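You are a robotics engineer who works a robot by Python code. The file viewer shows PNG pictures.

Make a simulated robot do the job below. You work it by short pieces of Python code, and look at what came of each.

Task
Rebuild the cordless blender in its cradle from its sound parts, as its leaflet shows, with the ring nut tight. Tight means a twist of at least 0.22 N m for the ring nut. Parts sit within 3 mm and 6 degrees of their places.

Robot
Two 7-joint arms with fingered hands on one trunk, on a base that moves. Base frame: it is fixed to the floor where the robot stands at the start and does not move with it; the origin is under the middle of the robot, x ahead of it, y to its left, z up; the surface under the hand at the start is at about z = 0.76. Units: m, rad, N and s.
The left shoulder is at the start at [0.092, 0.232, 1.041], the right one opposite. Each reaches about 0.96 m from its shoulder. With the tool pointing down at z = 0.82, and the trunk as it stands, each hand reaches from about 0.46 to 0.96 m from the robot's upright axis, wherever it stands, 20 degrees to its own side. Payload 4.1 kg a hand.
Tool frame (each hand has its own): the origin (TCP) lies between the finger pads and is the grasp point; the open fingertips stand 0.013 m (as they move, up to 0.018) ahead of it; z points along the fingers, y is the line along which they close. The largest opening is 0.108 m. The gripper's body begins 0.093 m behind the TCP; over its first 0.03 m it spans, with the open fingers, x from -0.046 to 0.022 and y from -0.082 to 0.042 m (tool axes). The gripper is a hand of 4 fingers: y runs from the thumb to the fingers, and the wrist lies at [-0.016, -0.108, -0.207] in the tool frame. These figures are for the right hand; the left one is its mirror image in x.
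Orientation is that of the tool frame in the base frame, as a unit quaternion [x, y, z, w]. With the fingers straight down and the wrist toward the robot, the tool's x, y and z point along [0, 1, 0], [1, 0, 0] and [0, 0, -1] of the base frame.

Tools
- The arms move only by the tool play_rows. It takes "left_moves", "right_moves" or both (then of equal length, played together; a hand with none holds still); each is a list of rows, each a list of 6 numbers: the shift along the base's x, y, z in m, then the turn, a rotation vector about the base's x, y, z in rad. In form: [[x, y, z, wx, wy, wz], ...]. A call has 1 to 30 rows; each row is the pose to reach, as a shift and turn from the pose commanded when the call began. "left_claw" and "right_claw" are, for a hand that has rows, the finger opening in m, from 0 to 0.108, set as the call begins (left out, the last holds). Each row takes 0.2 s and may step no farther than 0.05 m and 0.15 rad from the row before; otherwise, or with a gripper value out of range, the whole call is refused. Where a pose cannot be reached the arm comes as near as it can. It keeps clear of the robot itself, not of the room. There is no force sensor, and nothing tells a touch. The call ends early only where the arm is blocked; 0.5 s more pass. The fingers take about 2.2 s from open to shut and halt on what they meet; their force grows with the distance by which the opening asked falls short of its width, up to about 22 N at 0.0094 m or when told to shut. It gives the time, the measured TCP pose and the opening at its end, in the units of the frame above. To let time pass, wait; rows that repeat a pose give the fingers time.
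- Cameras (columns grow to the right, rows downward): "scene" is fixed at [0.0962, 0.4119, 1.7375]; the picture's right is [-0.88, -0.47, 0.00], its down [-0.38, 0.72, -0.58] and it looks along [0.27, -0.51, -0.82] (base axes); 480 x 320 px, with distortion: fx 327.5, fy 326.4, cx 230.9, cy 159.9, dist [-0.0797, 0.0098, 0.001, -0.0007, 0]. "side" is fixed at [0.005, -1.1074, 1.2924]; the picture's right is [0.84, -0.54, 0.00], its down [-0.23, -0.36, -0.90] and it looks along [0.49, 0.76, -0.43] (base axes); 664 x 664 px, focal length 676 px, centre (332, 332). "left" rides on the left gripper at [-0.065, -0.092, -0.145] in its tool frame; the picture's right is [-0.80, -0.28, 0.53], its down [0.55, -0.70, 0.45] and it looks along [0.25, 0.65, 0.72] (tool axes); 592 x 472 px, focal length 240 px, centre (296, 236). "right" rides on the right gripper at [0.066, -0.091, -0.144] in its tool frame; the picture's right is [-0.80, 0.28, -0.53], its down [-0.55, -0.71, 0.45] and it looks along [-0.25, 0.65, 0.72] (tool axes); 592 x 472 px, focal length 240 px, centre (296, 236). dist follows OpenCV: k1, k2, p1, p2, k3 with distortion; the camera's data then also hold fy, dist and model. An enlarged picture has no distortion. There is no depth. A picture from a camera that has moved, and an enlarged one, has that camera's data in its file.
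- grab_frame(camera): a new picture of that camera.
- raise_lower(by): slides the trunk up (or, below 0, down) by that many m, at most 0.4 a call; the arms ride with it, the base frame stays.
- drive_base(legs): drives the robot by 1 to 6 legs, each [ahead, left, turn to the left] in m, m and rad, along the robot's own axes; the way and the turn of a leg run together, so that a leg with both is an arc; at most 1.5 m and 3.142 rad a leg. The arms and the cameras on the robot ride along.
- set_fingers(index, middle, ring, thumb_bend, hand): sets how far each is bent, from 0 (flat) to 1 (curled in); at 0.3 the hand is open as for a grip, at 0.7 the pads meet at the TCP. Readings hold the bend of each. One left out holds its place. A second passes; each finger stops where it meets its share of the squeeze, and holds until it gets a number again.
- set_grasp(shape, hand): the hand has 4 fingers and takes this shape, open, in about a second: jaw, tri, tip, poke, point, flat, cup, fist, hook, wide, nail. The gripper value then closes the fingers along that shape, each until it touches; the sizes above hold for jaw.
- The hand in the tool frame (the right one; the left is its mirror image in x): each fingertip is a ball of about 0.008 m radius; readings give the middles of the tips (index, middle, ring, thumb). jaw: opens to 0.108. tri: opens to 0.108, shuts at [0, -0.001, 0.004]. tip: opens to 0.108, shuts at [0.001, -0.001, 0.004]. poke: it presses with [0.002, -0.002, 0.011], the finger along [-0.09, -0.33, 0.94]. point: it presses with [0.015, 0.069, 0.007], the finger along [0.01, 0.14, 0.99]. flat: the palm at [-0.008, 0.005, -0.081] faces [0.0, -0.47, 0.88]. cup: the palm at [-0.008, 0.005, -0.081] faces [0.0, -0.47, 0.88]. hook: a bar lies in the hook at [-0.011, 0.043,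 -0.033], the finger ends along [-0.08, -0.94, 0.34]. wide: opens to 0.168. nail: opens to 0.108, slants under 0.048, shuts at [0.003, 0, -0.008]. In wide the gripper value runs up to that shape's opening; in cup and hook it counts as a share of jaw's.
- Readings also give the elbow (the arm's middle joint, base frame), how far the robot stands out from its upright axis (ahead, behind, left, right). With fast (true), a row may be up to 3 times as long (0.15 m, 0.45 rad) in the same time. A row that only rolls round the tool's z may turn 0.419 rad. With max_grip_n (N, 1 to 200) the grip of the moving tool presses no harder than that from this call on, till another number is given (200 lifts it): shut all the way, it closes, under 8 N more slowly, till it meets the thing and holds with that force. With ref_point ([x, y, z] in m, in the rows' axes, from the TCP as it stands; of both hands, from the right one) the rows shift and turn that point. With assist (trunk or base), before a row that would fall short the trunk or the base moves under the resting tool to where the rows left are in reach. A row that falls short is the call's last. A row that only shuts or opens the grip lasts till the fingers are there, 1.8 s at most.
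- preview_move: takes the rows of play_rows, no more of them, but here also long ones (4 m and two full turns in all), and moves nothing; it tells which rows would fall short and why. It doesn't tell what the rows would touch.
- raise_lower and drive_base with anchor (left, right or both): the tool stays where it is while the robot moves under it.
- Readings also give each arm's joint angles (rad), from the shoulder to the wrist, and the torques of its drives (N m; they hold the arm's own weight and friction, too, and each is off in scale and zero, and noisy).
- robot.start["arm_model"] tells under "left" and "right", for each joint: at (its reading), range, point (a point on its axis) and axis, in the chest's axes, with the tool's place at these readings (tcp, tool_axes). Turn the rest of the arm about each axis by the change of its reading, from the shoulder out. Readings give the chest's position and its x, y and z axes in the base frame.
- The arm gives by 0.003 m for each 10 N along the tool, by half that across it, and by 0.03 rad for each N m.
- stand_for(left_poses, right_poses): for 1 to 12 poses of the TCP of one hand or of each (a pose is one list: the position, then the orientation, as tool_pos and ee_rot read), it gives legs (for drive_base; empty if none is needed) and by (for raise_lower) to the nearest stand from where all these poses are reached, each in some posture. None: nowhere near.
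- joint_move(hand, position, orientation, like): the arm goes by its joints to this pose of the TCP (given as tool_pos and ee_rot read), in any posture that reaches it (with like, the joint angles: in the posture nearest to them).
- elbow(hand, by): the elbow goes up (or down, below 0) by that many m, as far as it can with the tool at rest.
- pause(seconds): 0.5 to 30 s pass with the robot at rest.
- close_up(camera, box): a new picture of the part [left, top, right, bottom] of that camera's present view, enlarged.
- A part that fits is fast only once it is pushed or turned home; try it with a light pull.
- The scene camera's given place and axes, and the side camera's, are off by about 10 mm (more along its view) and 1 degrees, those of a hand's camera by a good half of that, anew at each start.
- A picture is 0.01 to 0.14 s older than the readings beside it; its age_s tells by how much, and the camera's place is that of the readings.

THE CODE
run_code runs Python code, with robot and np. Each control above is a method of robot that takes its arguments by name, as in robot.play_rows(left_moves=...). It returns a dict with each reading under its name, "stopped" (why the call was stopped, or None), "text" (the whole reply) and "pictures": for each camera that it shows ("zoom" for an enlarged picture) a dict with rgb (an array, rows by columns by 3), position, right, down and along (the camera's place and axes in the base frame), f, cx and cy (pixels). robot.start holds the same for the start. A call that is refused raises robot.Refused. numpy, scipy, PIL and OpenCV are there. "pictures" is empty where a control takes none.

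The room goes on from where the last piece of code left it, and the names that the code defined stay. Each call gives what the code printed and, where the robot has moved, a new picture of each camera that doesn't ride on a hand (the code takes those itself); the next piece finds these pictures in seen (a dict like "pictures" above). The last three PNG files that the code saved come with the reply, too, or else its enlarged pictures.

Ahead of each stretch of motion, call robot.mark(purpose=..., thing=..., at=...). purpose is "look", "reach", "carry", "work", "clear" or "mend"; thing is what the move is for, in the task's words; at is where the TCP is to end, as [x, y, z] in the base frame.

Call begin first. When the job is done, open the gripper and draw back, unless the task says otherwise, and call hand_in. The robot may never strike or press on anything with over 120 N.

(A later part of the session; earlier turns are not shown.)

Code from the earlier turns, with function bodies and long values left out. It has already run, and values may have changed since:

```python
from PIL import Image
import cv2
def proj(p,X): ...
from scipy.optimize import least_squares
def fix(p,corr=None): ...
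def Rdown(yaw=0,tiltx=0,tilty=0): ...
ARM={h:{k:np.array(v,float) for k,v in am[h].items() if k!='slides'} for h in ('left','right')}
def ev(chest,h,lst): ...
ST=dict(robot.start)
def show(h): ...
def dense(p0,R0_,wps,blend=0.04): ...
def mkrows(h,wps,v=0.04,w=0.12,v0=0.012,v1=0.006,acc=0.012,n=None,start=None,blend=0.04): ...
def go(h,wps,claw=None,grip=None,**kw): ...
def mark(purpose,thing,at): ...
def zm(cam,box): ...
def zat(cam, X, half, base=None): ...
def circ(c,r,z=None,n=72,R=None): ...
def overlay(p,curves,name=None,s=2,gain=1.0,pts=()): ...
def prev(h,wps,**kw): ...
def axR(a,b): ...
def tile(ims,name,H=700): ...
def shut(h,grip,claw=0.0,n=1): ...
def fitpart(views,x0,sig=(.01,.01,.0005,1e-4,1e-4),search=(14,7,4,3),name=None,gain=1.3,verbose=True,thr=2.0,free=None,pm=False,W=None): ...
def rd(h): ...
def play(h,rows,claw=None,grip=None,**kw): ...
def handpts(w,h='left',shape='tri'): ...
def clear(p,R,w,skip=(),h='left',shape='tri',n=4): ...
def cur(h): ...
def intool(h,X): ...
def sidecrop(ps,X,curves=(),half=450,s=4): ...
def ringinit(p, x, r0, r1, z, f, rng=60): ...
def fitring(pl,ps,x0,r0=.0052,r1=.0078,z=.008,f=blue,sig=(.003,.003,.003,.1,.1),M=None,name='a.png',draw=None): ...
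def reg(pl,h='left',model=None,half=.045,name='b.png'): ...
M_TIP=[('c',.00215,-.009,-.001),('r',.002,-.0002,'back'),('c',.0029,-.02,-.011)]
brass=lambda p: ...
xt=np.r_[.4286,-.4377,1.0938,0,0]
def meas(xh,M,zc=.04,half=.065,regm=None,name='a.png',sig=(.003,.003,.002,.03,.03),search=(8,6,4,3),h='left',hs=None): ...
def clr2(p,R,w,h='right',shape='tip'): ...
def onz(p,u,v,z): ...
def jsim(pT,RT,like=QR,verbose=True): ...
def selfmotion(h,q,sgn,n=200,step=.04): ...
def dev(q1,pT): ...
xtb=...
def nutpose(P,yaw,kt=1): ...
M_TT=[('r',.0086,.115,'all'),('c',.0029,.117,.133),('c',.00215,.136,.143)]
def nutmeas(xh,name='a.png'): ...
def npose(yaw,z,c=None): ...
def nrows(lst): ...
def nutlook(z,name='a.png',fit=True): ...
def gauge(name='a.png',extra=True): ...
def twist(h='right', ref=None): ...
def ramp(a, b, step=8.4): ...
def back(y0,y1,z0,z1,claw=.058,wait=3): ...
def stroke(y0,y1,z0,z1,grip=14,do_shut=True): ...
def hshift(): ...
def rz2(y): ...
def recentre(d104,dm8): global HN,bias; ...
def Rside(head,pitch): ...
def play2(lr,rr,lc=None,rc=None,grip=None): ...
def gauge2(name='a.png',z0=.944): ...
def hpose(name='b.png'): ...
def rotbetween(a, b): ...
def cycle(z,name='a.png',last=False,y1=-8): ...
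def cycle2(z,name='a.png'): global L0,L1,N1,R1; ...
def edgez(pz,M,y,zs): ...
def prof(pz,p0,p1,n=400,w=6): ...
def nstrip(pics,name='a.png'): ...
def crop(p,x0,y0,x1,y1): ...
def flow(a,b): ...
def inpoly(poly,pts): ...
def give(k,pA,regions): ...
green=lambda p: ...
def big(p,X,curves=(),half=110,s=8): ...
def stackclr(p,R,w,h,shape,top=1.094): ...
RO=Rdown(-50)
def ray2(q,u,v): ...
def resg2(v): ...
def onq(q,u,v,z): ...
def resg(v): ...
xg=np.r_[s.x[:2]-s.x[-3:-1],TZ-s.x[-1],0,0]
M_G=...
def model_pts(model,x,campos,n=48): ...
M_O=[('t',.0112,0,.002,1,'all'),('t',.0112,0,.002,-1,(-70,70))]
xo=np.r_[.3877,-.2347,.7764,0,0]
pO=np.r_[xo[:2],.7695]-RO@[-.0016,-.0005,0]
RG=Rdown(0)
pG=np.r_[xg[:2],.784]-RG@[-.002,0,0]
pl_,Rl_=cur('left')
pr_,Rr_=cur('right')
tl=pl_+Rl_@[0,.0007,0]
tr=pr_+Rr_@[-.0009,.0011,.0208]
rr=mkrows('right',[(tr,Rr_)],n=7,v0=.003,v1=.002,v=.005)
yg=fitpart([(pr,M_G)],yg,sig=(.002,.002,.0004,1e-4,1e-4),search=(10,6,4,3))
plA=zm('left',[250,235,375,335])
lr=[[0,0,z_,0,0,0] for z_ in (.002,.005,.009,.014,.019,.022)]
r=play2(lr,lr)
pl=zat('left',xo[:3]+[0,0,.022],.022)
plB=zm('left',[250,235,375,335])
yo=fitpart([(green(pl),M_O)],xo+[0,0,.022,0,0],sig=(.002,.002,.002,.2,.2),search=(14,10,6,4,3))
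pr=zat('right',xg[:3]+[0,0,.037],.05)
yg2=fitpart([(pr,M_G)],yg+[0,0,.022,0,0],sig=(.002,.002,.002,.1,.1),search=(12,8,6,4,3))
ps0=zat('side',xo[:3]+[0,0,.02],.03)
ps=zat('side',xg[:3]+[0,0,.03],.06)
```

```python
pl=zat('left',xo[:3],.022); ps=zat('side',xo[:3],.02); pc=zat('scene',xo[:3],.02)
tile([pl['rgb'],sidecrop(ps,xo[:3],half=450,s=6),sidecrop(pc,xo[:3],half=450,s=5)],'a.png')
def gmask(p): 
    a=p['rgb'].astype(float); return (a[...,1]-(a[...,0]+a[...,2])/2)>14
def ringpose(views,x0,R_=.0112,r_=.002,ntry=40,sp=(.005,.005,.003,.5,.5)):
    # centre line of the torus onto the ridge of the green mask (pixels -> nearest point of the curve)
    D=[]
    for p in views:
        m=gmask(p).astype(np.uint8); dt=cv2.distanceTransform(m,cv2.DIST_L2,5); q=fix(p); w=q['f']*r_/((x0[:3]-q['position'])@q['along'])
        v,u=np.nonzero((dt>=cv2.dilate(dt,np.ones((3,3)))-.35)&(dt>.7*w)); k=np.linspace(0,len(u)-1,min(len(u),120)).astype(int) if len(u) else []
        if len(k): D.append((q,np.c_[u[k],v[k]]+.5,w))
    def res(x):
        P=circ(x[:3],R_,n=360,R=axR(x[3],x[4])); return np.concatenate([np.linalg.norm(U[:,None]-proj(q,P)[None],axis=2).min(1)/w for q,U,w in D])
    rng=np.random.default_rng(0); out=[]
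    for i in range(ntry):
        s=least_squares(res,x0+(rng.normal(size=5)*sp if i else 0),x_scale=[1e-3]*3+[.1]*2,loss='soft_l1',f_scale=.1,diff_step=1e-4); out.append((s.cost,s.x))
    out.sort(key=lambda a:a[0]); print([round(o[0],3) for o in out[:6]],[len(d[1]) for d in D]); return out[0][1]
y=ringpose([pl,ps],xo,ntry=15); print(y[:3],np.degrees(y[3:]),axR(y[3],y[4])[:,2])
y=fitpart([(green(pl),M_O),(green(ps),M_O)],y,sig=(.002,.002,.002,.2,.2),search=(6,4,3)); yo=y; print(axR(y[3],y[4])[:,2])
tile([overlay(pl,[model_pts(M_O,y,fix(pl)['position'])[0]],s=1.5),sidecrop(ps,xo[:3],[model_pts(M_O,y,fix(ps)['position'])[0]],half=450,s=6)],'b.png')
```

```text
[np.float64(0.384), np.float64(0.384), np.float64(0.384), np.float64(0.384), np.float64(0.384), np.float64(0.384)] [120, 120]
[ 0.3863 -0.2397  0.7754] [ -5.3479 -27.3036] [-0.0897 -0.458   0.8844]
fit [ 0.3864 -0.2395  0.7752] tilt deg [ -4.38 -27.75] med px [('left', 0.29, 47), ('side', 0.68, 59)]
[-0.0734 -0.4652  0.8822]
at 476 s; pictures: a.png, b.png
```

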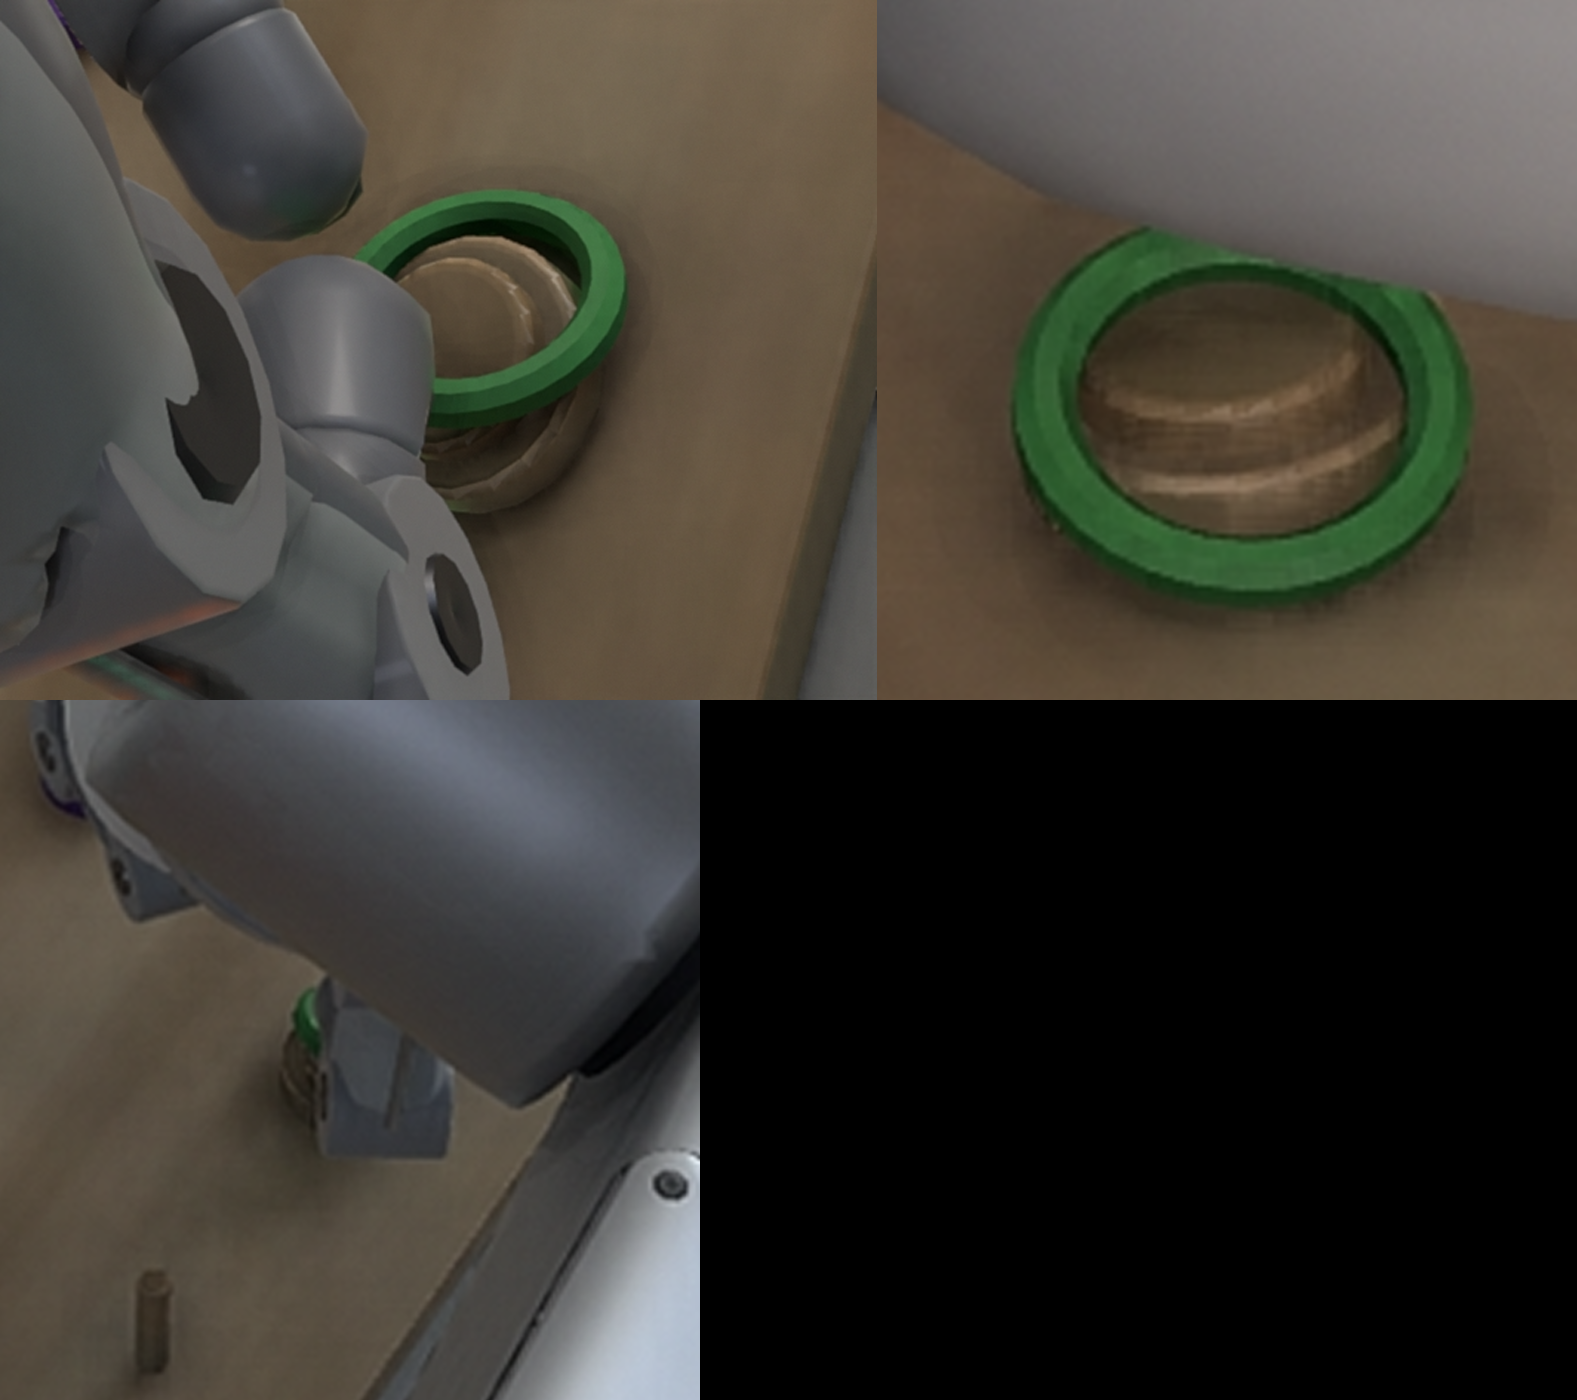

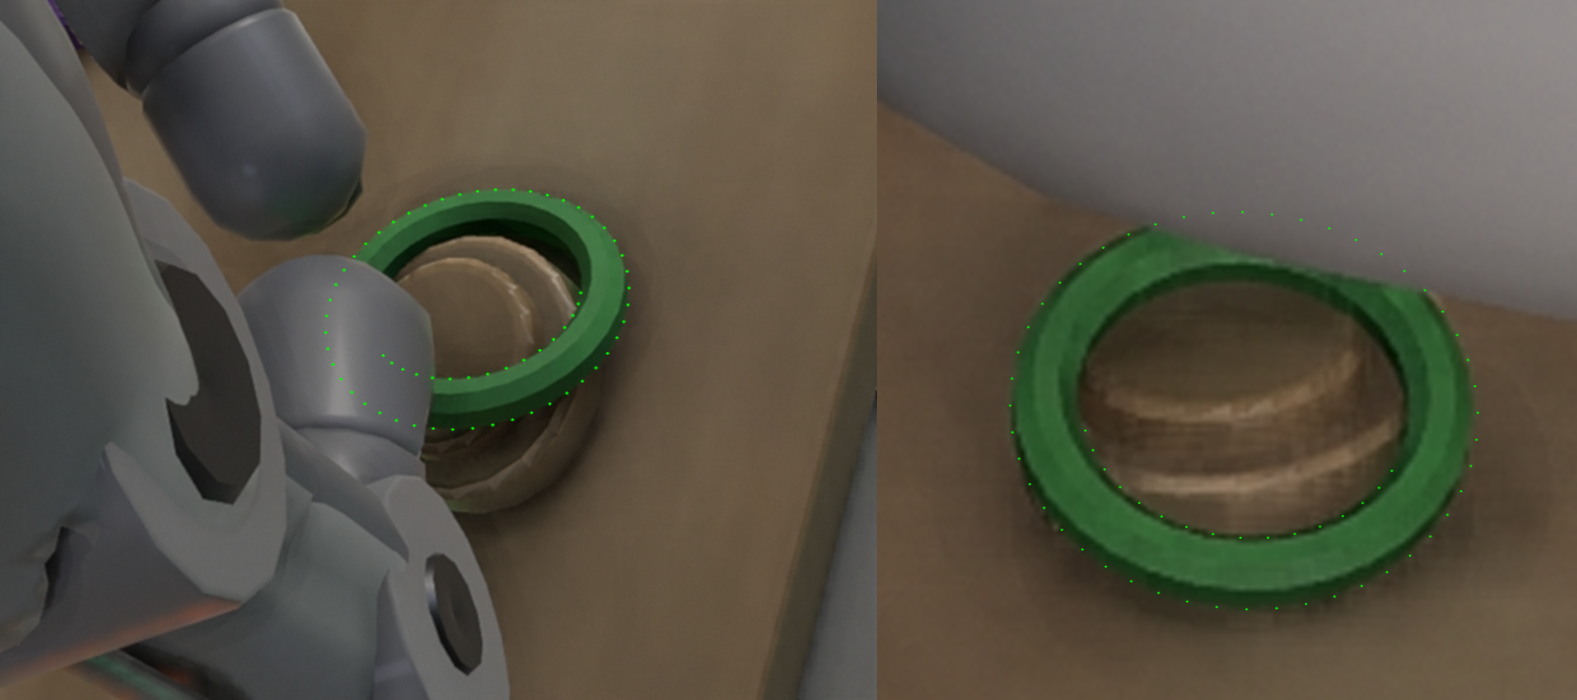

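```python
yA=ringpose([plA],xo,ntry=8,sp=(.001,.001,.001,.2,.2)); 
yA=fitpart([(green(plA),M_O)],np.r_[xo[:3],yA[3:]] if np.linalg.norm(yA[:3]-xo[:3])>.005 else yA,sig=(.002,.002,.002,.3,.3),search=(10,6,4,3)); nA=axR(yA[3],yA[4])[:,2]; print('normal in tool',nA@RO)
Image.fromarray(overlay(plA,[model_pts(M_O,yA,fix(plA)['position'])[0]],s=2)).save('a.png')
n_=axR(yo[3],yo[4])[:,2]; hd=np.degrees(np.arctan2(n_[0],-n_[1])); tl_=np.degrees(np.arccos(n_[2])); print(hd,tl_)
RT=Rdown(hd,0,tl_); print(RT[:,2],-n_)
for tt in (tl_,20,10,0): print(tt,ev(np.array(ST['chest position']),'left',[(yo[:3],Rdown(hd,0,tt))]),clear(yo[:3],Rdown(hd,0,tt),.05,skip=('oring','stack','stack3','neck','coupin','shaftin','bear1','coupeg'),shape='tip'),stackclr(yo[:3],Rdown(hd,0,tt),.05,'left','tip'))
print(ST['left_joint angles'],ARM['left']['range'])
```

```text
[np.float64(0.139), np.float64(0.14), np.float64(0.141), np.float64(0.145), np.float64(0.146), np.float64(0.148)] [120]
fit [ 0.387  -0.2364  0.7757] tilt deg [ 1.58 -6.24] med px [('left', 0.58, 49)]
normal in tool [-0.0487  0.1009 -0.9937]
-8.968648154752282 28.09343747828259
[ 0.0734  0.4652 -0.8822] [ 0.0734  0.4652 -0.8822]
28.09343747828259 0.44 [(9, 'seal'), (18, 'stand'), (76, 'pegm'), (87, 'brass1')] 99
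20 0.47 [(10, 'seal'), (22, 'stand'), (77, 'pegm'), (86, 'brass1')] 111
10 0.43 [(11, 'seal'), (27, 'stand'), (70, 'pegm'), (86, 'brass1')] 127
0 0.40 [(13, 'seal'), (31, 'stand'), (62, 'pegm'), (85, 'brass1')] 141
[1.086, 0.824, -1.363, 2.101, 0.754, -0.937, 0.801] [[-1.1519  2.9671]
 [-0.4014  2.5656]
 [-2.5656  2.5656]
 [ 0.0349  2.5133]
 [-2.8623  2.8623]
 [-2.0071  2.0071]
 [-3.002   3.002 ]]
at 476 s; pictures: a.png
```

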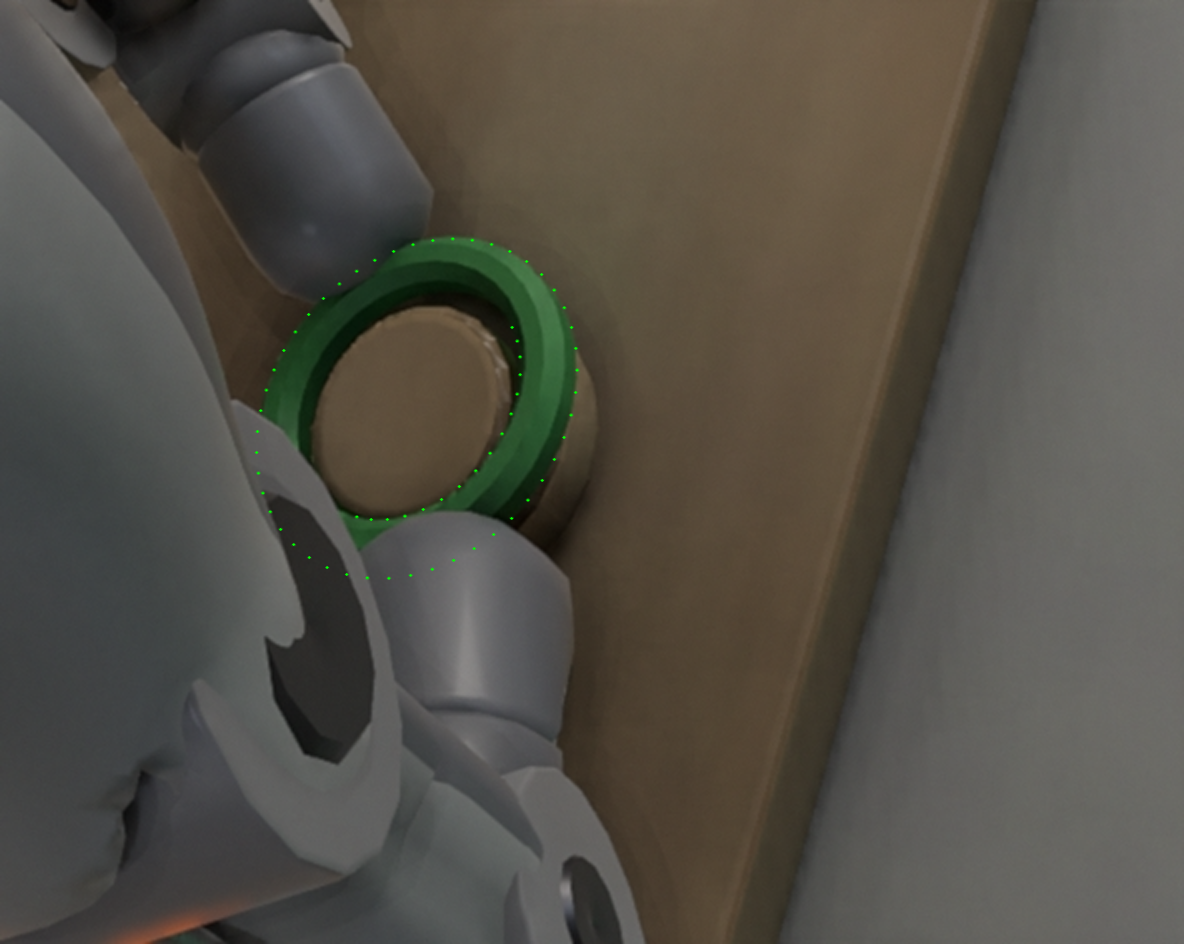

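```python
ch=np.array(ST['chest position'])
for yw in (0,20,35,50): print(yw,ev(ch,'right',[(np.array([.50,-.58,1.11]),Rdown(yw)),(np.array([.4285,-.44,1.125]),Rdown(yw)),(np.array([.4285,-.44,1.08]),Rdown(yw))]))
p0,R0=cur('right'); RS=Rdown(35)
wr=[(np.array([.635,-.697,.87]),Rdown(0)),(np.array([.54,-.66,1.02]),Rdown(15)),(np.array([.495,-.585,1.125]),RS)]
pts,rs=dense(p0,R0,wr); best={}
for p,R in list(zip(pts,rs.as_matrix()))[::8]:
    for k,v in clr2(p,R,.065,shape='tri').items(): best[k]=min(best.get(k,999),v)
print(best); prev('right',wr)
HO=np.array([-.001,-.001,-.0027]); pT=yo[:3]-RT@HO
wl=[(pT-RT[:,2]*.019+[0,.003,.003],Rdown(-20,0,20)),(pT-RT[:,2]*.012,RT)]; prev('left',wl); print(len(mkrows('left',wl)),len(mkrows('right',wr)),cur('left')[0],wl[0][0],wl[1][0])
# hands' distance with the left at the axis
PL_=handpts(.05,'left','tip'); XL=PL_[:,:3]@Rdown(-50).T+[.4285,-.44,1.1]; PR_=handpts(.065,'right','tri'); XR=PR_[:,:3]@RS.T+wr[-1][0]
print((np.linalg.norm(XL[:,None]-XR[None],axis=2)-PL_[:,3][:,None]-PR_[:,3][None]).min())
```

```text
0 0.61 0.34 0.29
20 0.69 0.38 0.33
35 0.76 0.44 0.38
50 0.70 0.52 0.46
{'t2': 42, 'wood': 69, 'leaf': 29, 'brass': 135, 'soap': 125, 'wall': 21, 'guard': 6, 'nut': 59}
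every row is in reach
right fingertips at the last pose, as now bent (base frame): [[0.52, -0.556, 1.121], [0.531, -0.57, 1.12], [0.507, -0.609, 1.196], [0.465, -0.611, 1.122]]
every row is in reach
left fingertips at the last pose, as now bent (base frame): [[0.395, -0.251, 0.788], [0.38, -0.259, 0.833], [0.379, -0.247, 0.849], [0.375, -0.248, 0.791]]
11 13 [ 0.3897 -0.2346  0.7916] [ 0.3863 -0.2434  0.793 ] [ 0.3868 -0.2432  0.7839]
0.08184707531414495
at 476 s; pictures: scene, side
```

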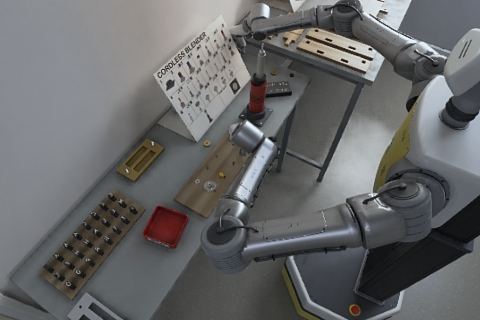

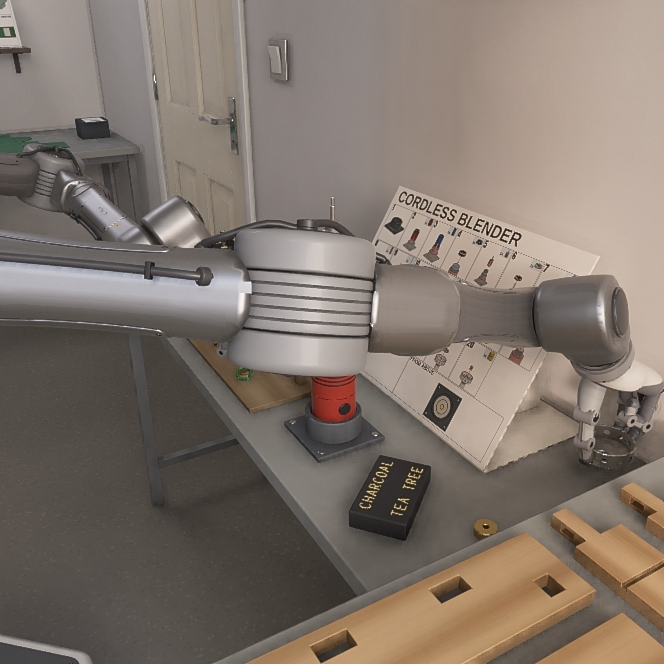

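```python
lr=mkrows('left',wl,n=15); rr=mkrows('right',wr,n=15,v0=.008)
mark('mend','O-ring',pT)
r=play2(lr,rr,.038,None); show('left'); show('right')
def ringfit(h,x0,sig=(.002,.002,.002,.1,.1),side=True,name='a.png',search=(10,6,4,3),half=.022):
    global pl,ps
    pl=zat(h,x0[:3],half); ps=zat('side',x0[:3],.02)
    y=fitpart([(green(pl),M_O)]+([(green(ps),M_O)] if side else []),x0,sig=sig,search=search); print('in tool',intool(h,y),'normal',np.round(axR(y[3],y[4])[:,2]@rd(h)[1],3))
    tile([overlay(pl,[model_pts(M_O,y,fix(pl)['position'])[0]],s=1.5),sidecrop(ps,y[:3],[model_pts(M_O,y,fix(ps)['position'])[0]],half=600,s=5)],name); return y
y=ringfit('left',yo)
```

```text
left read-cmd mm [-0.8 -1.2  0.1] mrad [-1.5  0.2  2.6] w 0.0373 [-0.0018, 0.0267, -0.0065] [0.0008, -0.0264, -0.0088]
  right read-cmd mm [-0.4 -0.4 -0.5] mrad [ 0.9  1.8 -0.5] w 0.0603 [0.0091, 0.0361, 0.0041] [-0.0041, -0.0397, 0.0029]
left t 479.6 [ 0.3868 -0.2432  0.7839] ypr [-8.99  0.1  28.16] w 0.0373 nail q [ 1.15  0.4  -1.49  1.96  0.46 -1.92  1.39] elb [0.2606, 0.0325, 0.9829]
right t 479.6 [ 0.495 -0.585  1.125] ypr [35.  0.  0.] w 0.0603 tri q [ 1.7   1.43 -1.34  1.74  1.86 -1.08  0.11] elb [0.0986, -0.7955, 1.2693]
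fit [ 0.3863 -0.2404  0.7758] tilt deg [ -4.76 -27.09] med px [('left', 0.39, 58), ('side', 0.78, 64)]
in tool [ 0.3 -0.9  8.2 -1.5 -1.   8.3] normal [ 0.011 -0.008 -1.   ]
at 480 s; pictures: scene, side, a.png
```

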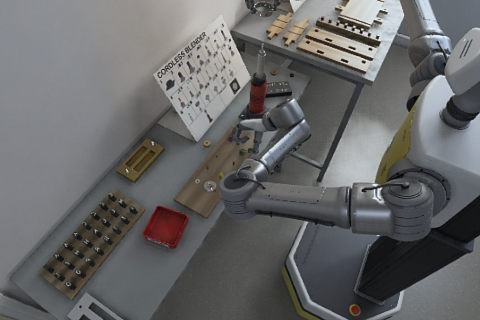

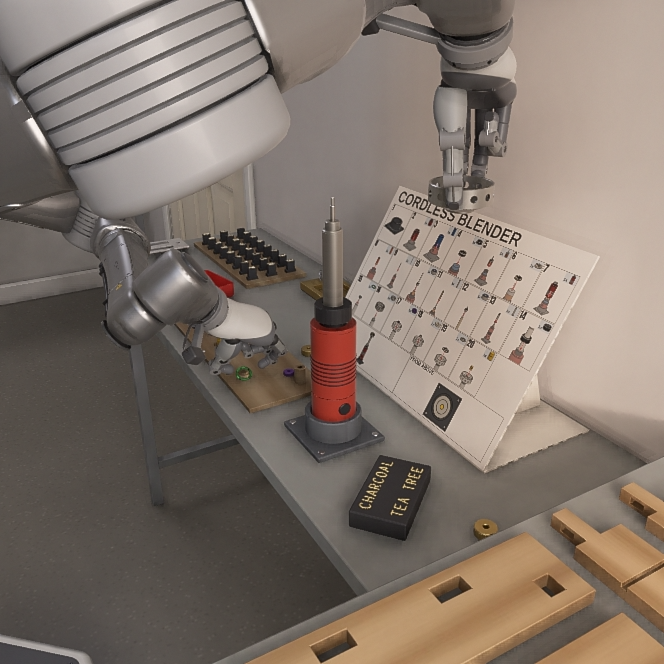

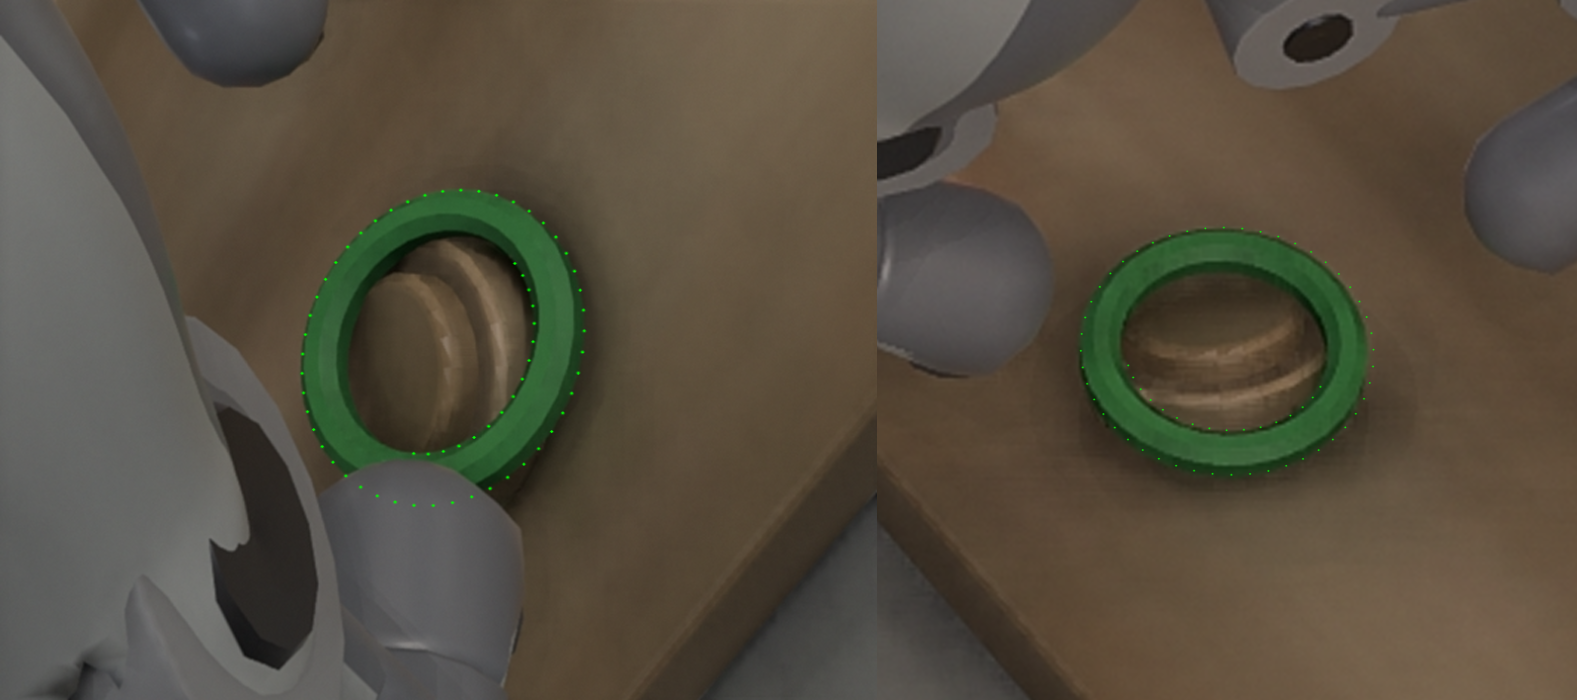

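```python
p0,R0=cur('left'); tl=p0+R0@[.0014,.0002,.0114]
mark('mend','O-ring',tl)
r=go('left',[(tl,R0)],n=6,v0=.002,v1=.001,v=.003)
yo=np.r_[.3864,-.2397,.7754,yo[3:]]
y=ringfit('left',yo); y1=fitpart([(green(pl),M_O)],yo,sig=(.002,.002,.002,.02,.02),search=(10,6,4,3)); print(intool('left',y1)); print(ST['left_fingertips'])
```

```text
read-cmd mm [-1.4 -1.4 -0.3] mrad [-4.2  1.1 -0.2]
left t 481.3 [ 0.3881 -0.2367  0.7745] ypr [-8.99  0.1  28.16] w 0.0373 nail q [ 1.14  0.42 -1.51  1.96  0.46 -1.9   1.4 ] elb [0.2579, 0.0386, 0.9834]
fit [ 0.3855 -0.2415  0.776 ] tilt deg [ -3.68 -27.24] med px [('left', 0.62, 63), ('side', 0.81, 64)]
in tool [-1.6 -1.2 -4.1 -3.8 -1.8 -3.8] normal [ 0.009  0.011 -1.   ]
fit [ 0.3868 -0.2403  0.7747] tilt deg [ -4.94 -27.71] med px [('left', 0.27, 64)]
[-1.  -0.1 -2.4 -3.2 -0.6 -2. ]
[[-0.0018, 0.0267, -0.0065], [0.0095, -0.004, -0.0516], [0.0276, -0.0073, -0.0596], [0.0008, -0.0264, -0.0088]]
at 481 s; pictures: scene, side, a.png
```

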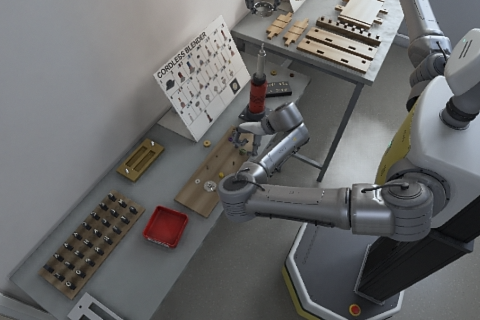

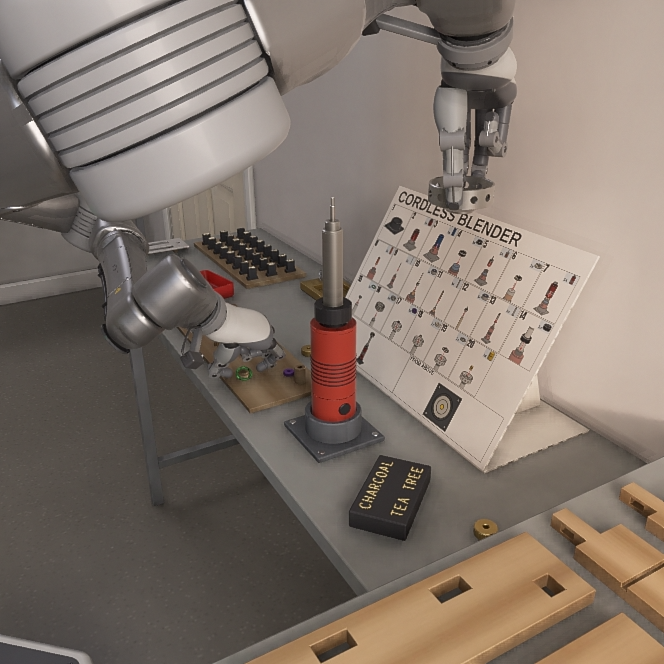

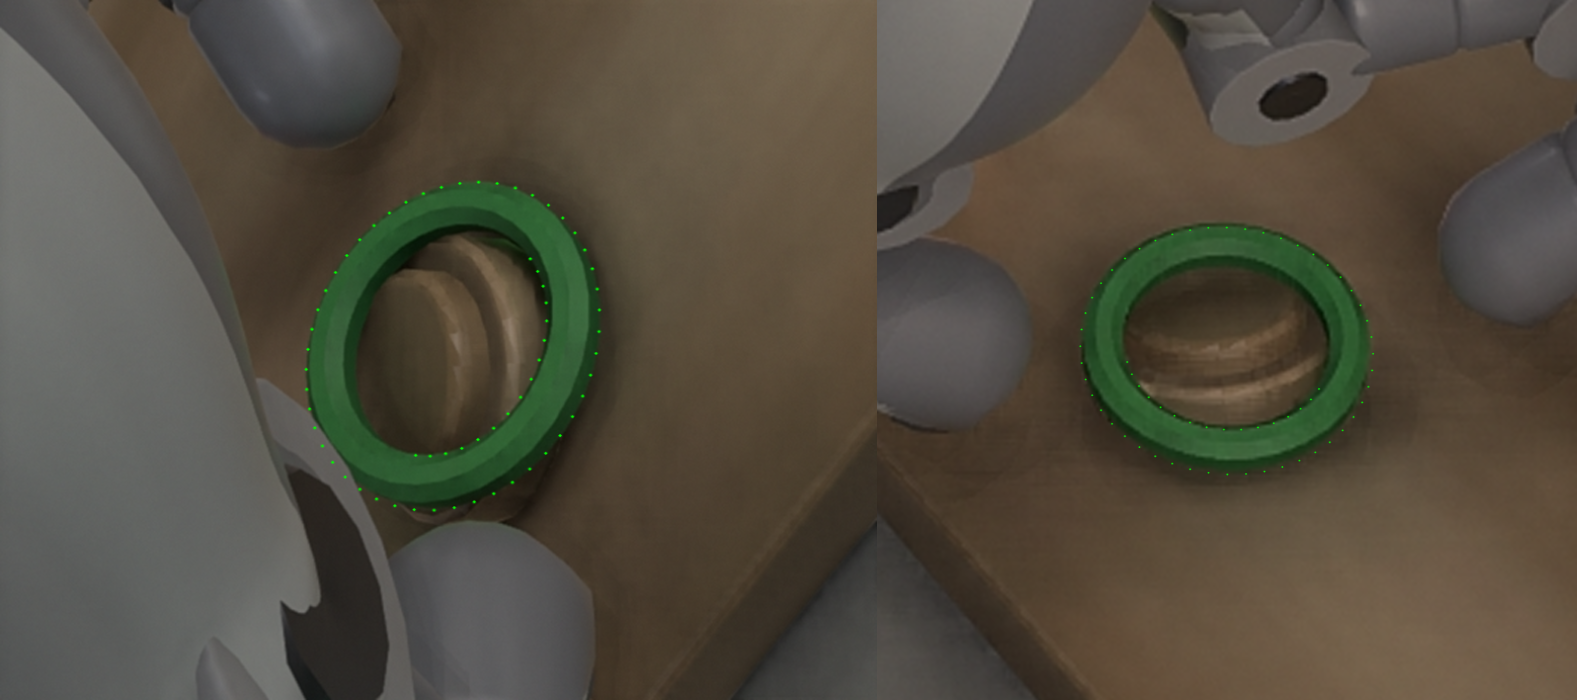

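```python
r=shut('left',5)
y=ringfit('left',yo,sig=(.002,.002,.002,.2,.2)); y1=fitpart([(green(pl),M_O)],y,sig=(.002,.002,.002,.2,.2),search=(6,4,3)); print(intool('left',y1))
```

```text
read-cmd mm [-0.1  0.2  1.7] mrad [-4.1 -2.   0.3]
left t 482.8 [ 0.3881 -0.2367  0.7745] ypr [-8.99  0.1  28.16] w 0.0185 nail q [ 1.15  0.42 -1.51  1.96  0.46 -1.9   1.4 ] elb [0.2572, 0.0381, 0.984]
[[-0.002, 0.0141, -0.0075], [0.009, -0.0043, -0.0569], [0.0271, -0.0065, -0.064], [-0.0007, -0.0184, -0.0099]] [0.72, 0.96, 0.98, 0.29]
fit [ 0.3867 -0.2399  0.7757] tilt deg [ -3.92 -26.78] med px [('left', 0.48, 39), ('side', 0.75, 53)]
in tool [-2.8 -1.3 -2.1 -2.5 -0.8 -2.7] normal [ 0.017  0.008 -1.   ]
fit [ 0.3871 -0.2396  0.7754] tilt deg [ -3.98 -27.22] med px [('left', 0.28, 40)]
[-2.6 -1.  -1.7 -2.3 -0.5 -2.3]
at 483 s; pictures: scene, side, a.png
```

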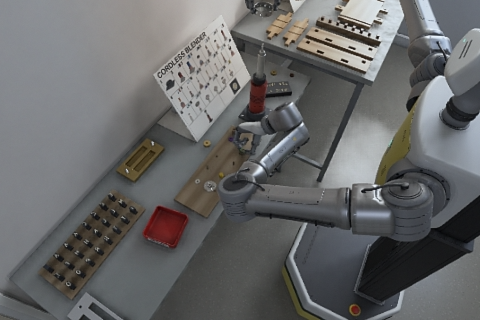

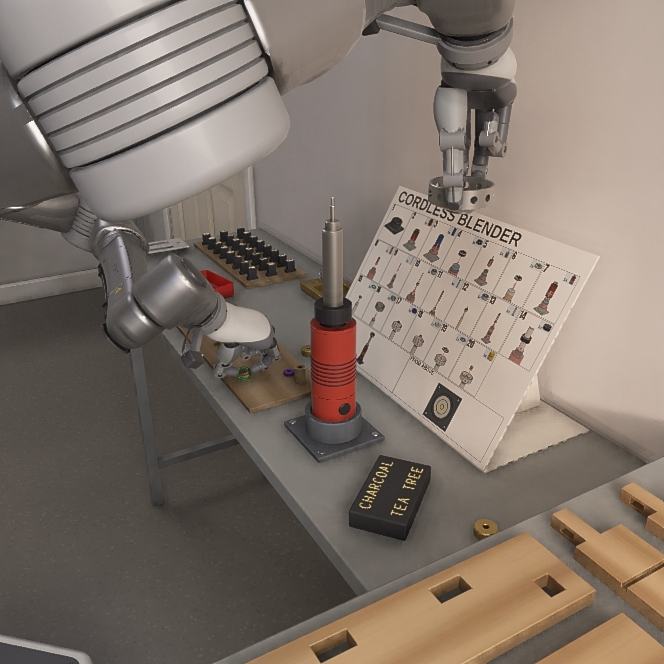

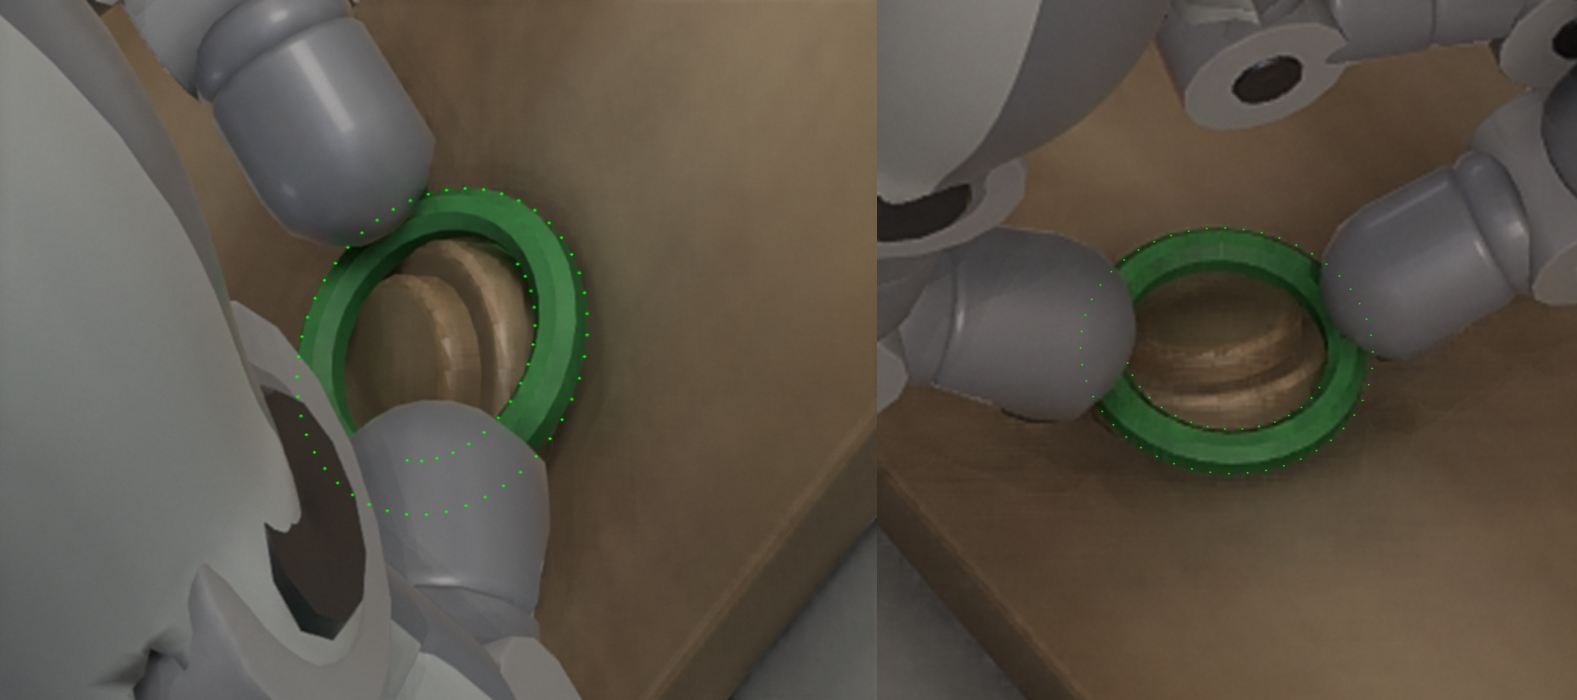

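```python
p0,R0=cur('left'); n_=-R0[:,2]
mark('carry','O-ring',[.4285,-.4397,1.055])
r=play('left',[list(n_*d)+[0,0,0] for d in (.002,.005,.009,.012)]); print(r['left_width'],r['left_fingertips'])
y=ringfit('left',y+np.r_[n_*.011,0,0],sig=(.002,.002,.002,.3,.3),search=(14,10,6,4,3)); y1=fitpart([(green(pl),M_O)],y,sig=(.002,.002,.002,.2,.2),search=(6,4,3)); print(intool('left',y1))
```

```text
read-cmd mm [ 0.2  0.2 -0.6] mrad [-4.1 -2.   0.3]
0.0171 [[-0.002, 0.0141, -0.0075], [0.0086, -0.0033, -0.0617], [0.0273, -0.0055, -0.0688], [-0.0007, -0.0184, -0.0099]]
fit [ 0.3861 -0.2448  0.7854] tilt deg [  0.39 -26.02] med px [('left', 0.92, 40), ('side', 1.61, 52)]
in tool [-1.6 -1.4 -3.1 -2.2 -0.7 -1.6] normal [ 0.041  0.078 -0.996]
fit [ 0.3865 -0.2447  0.785 ] tilt deg [ -0.83 -23.52] med px [('left', 0.65, 41)]
[-1.6 -1.  -2.7 -2.3 -0.3 -1.2]
at 484 s; pictures: scene, side, a.png
```

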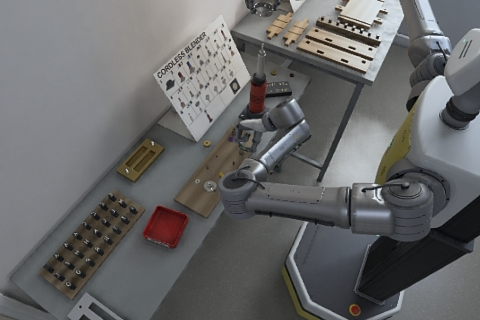

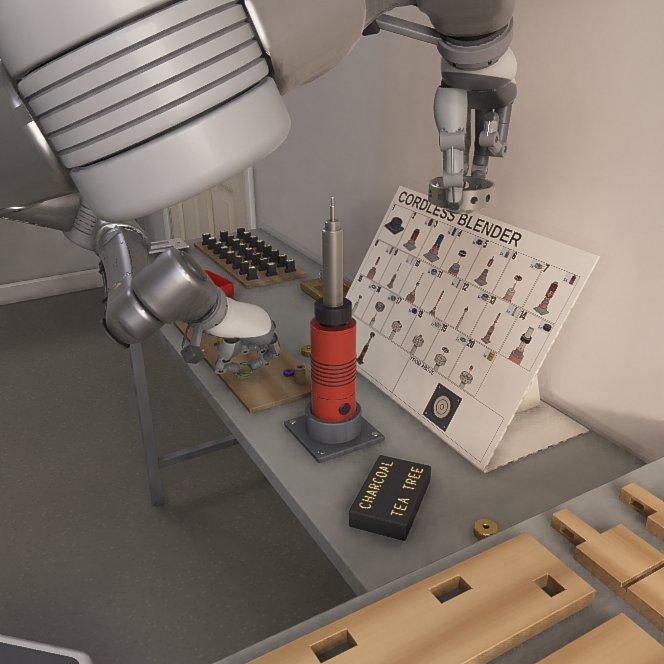

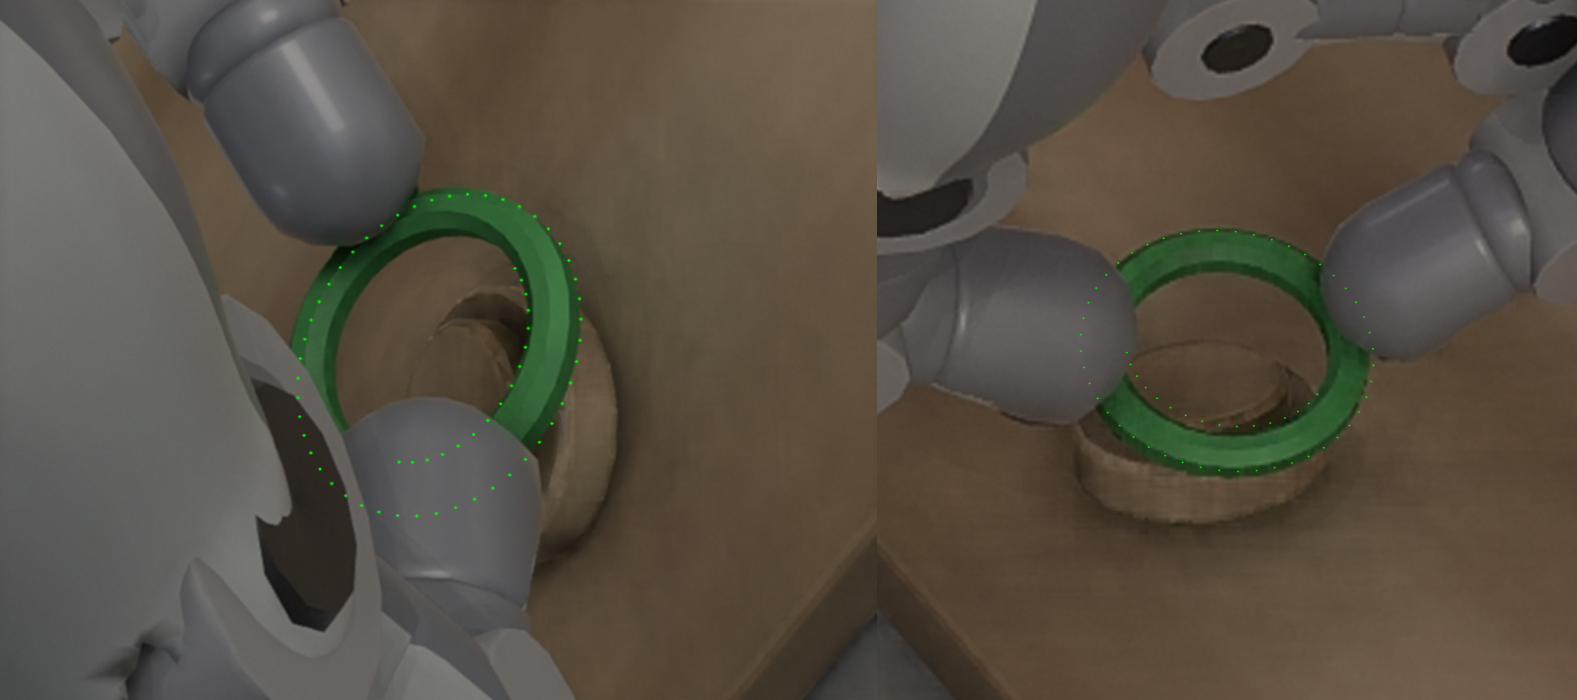

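```python
def fmask(p,h='left',rad=.0092,extra=True):
    # masks the two pinching fingers (balls and last links) in a picture
    q=fix(p); P,R=rd(h); m=np.zeros(p['rgb'].shape[:2],np.uint8); T=np.array(ST[h+'_fingertips']); sx=1 if h=='left' else -1
    L=[]
    for t,sg in ((T[0],1),(T[3],-1)):
        L+=[(t+np.array([0,sg*.8,-.6])*d,rad+d*.15) for d in np.arange(0,.03,.003)]
    if extra and p['cam']==h: L+=[(np.array([.003*sx,-.050,-.047]),.0135),(np.array([.005*sx,-.045,-.065]),.016),(np.array([.005*sx,-.04,-.085]),.02)]
    for t,r_ in L:
        X=P+R@t; u=proj(q,X); d=(X-q['position'])@q['along']; cv2.circle(m,(int(u[0]),int(u[1])),int(q['f']*r_/d),1,-1)
    p['mask']=m; return p
def ringheld(x0,name='a.png',h='left',reg_=None,sig=(.002,.002,.002,.2,.2)):
    global pl,ps
    pl=fmask(zat(h,x0[:3],.022)); ps=fmask(zat('side',x0[:3],.02))
    if reg_ is not None: pl['position']=np.array(pl['position'])+reg_
    y=ringpose([pl,ps],x0,ntry=1)
    y=fitpart([(green(pl),M_O),(green(ps),M_O)],y,sig=sig,search=(5,4,3)); print('in tool',intool(h,y),'normal',np.round(axR(y[3],y[4])[:,2]@rd(h)[1],3))
    y1=fitpart([(green(pl),M_O)],y,sig=sig,search=(5,4,3)); print('   hand cam alone',intool(h,y1),np.round(axR(y1[3],y1[4])[:,2]@rd(h)[1],3))
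    im=overlay(pl,[model_pts(M_O,y,fix(pl)['position'])[0]],s=1.5); mk=cv2.resize(pl['mask'],im.shape[1::-1])>0; im[mk]=im[mk]*.75
    tile([im,sidecrop(ps,y[:3],[model_pts(M_O,y,fix(ps)['position'])[0]],half=600,s=5)],name); return y
y=ringheld(y)
print(M_TT,M_TIP)
ps2=zat('side',[.4285,-.44,1.065],.03); pc2=zat('scene',[.4285,-.44,1.065],.03)
xtb2=fitpart([(ps2,M_TT),(pc2,M_TT)],xtb+[.0003,-.0012,0,0,0],sig=(.002,.002,.001,1e-4,1e-4),search=(10,6,4,3))
xt2=fitpart([(ps2,M_TIP),(pc2,M_TIP)],np.r_[xt[:3],0,0]+[0,-.002,0,0,0],sig=(.002,.002,.001,1e-4,1e-4),search=(10,6,4,3))
tile([sidecrop(p_,[.4285,-.44,1.07],[model_pts(M_TT,xtb2,fix(p_)['position'])[0],model_pts(M_TIP,xt2,fix(p_)['position'])[0]],half=480,s=4 if p_ is pc2 else 3) for p_ in (ps2,pc2)],'b.png')
```

```text
[np.float64(37.418)] [120, 120]
fit [ 0.3864 -0.2447  0.7853] tilt deg [ -9.32 -26.05] med px [('left', 1.27, 30), ('side', 0.86, 43)]
in tool [-1.5 -1.1 -3.  -2.1 -0.4 -1.4] normal [ 0.013 -0.083 -0.996]
fit [ 0.387  -0.2445  0.7853] tilt deg [ -4.42 -28.13] med px [('left', 0.44, 28)]
   hand cam alone [-1.2 -0.5 -2.8 -1.9  0.2 -1.3] [-0.008  0.003 -1.   ]
[('r', 0.0086, 0.115, 'all'), ('c', 0.0029, 0.117, 0.133), ('c', 0.00215, 0.136, 0.143)] [('c', 0.00215, -0.009, -0.001), ('r', 0.002, -0.0002, 'back'), ('c', 0.0029, -0.02, -0.011)]
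fit [ 0.4284 -0.4399  0.9504] tilt deg [0.01 0.1 ] med px [('side', 0.62, 85), ('scene', 0.83, 86)]
fit [ 0.4285 -0.4398  1.0934] tilt deg [ 0. -0.] med px [('side', 0.67, 50), ('scene', 1.2, 50)]
at 484 s; pictures: a.png, b.png
```

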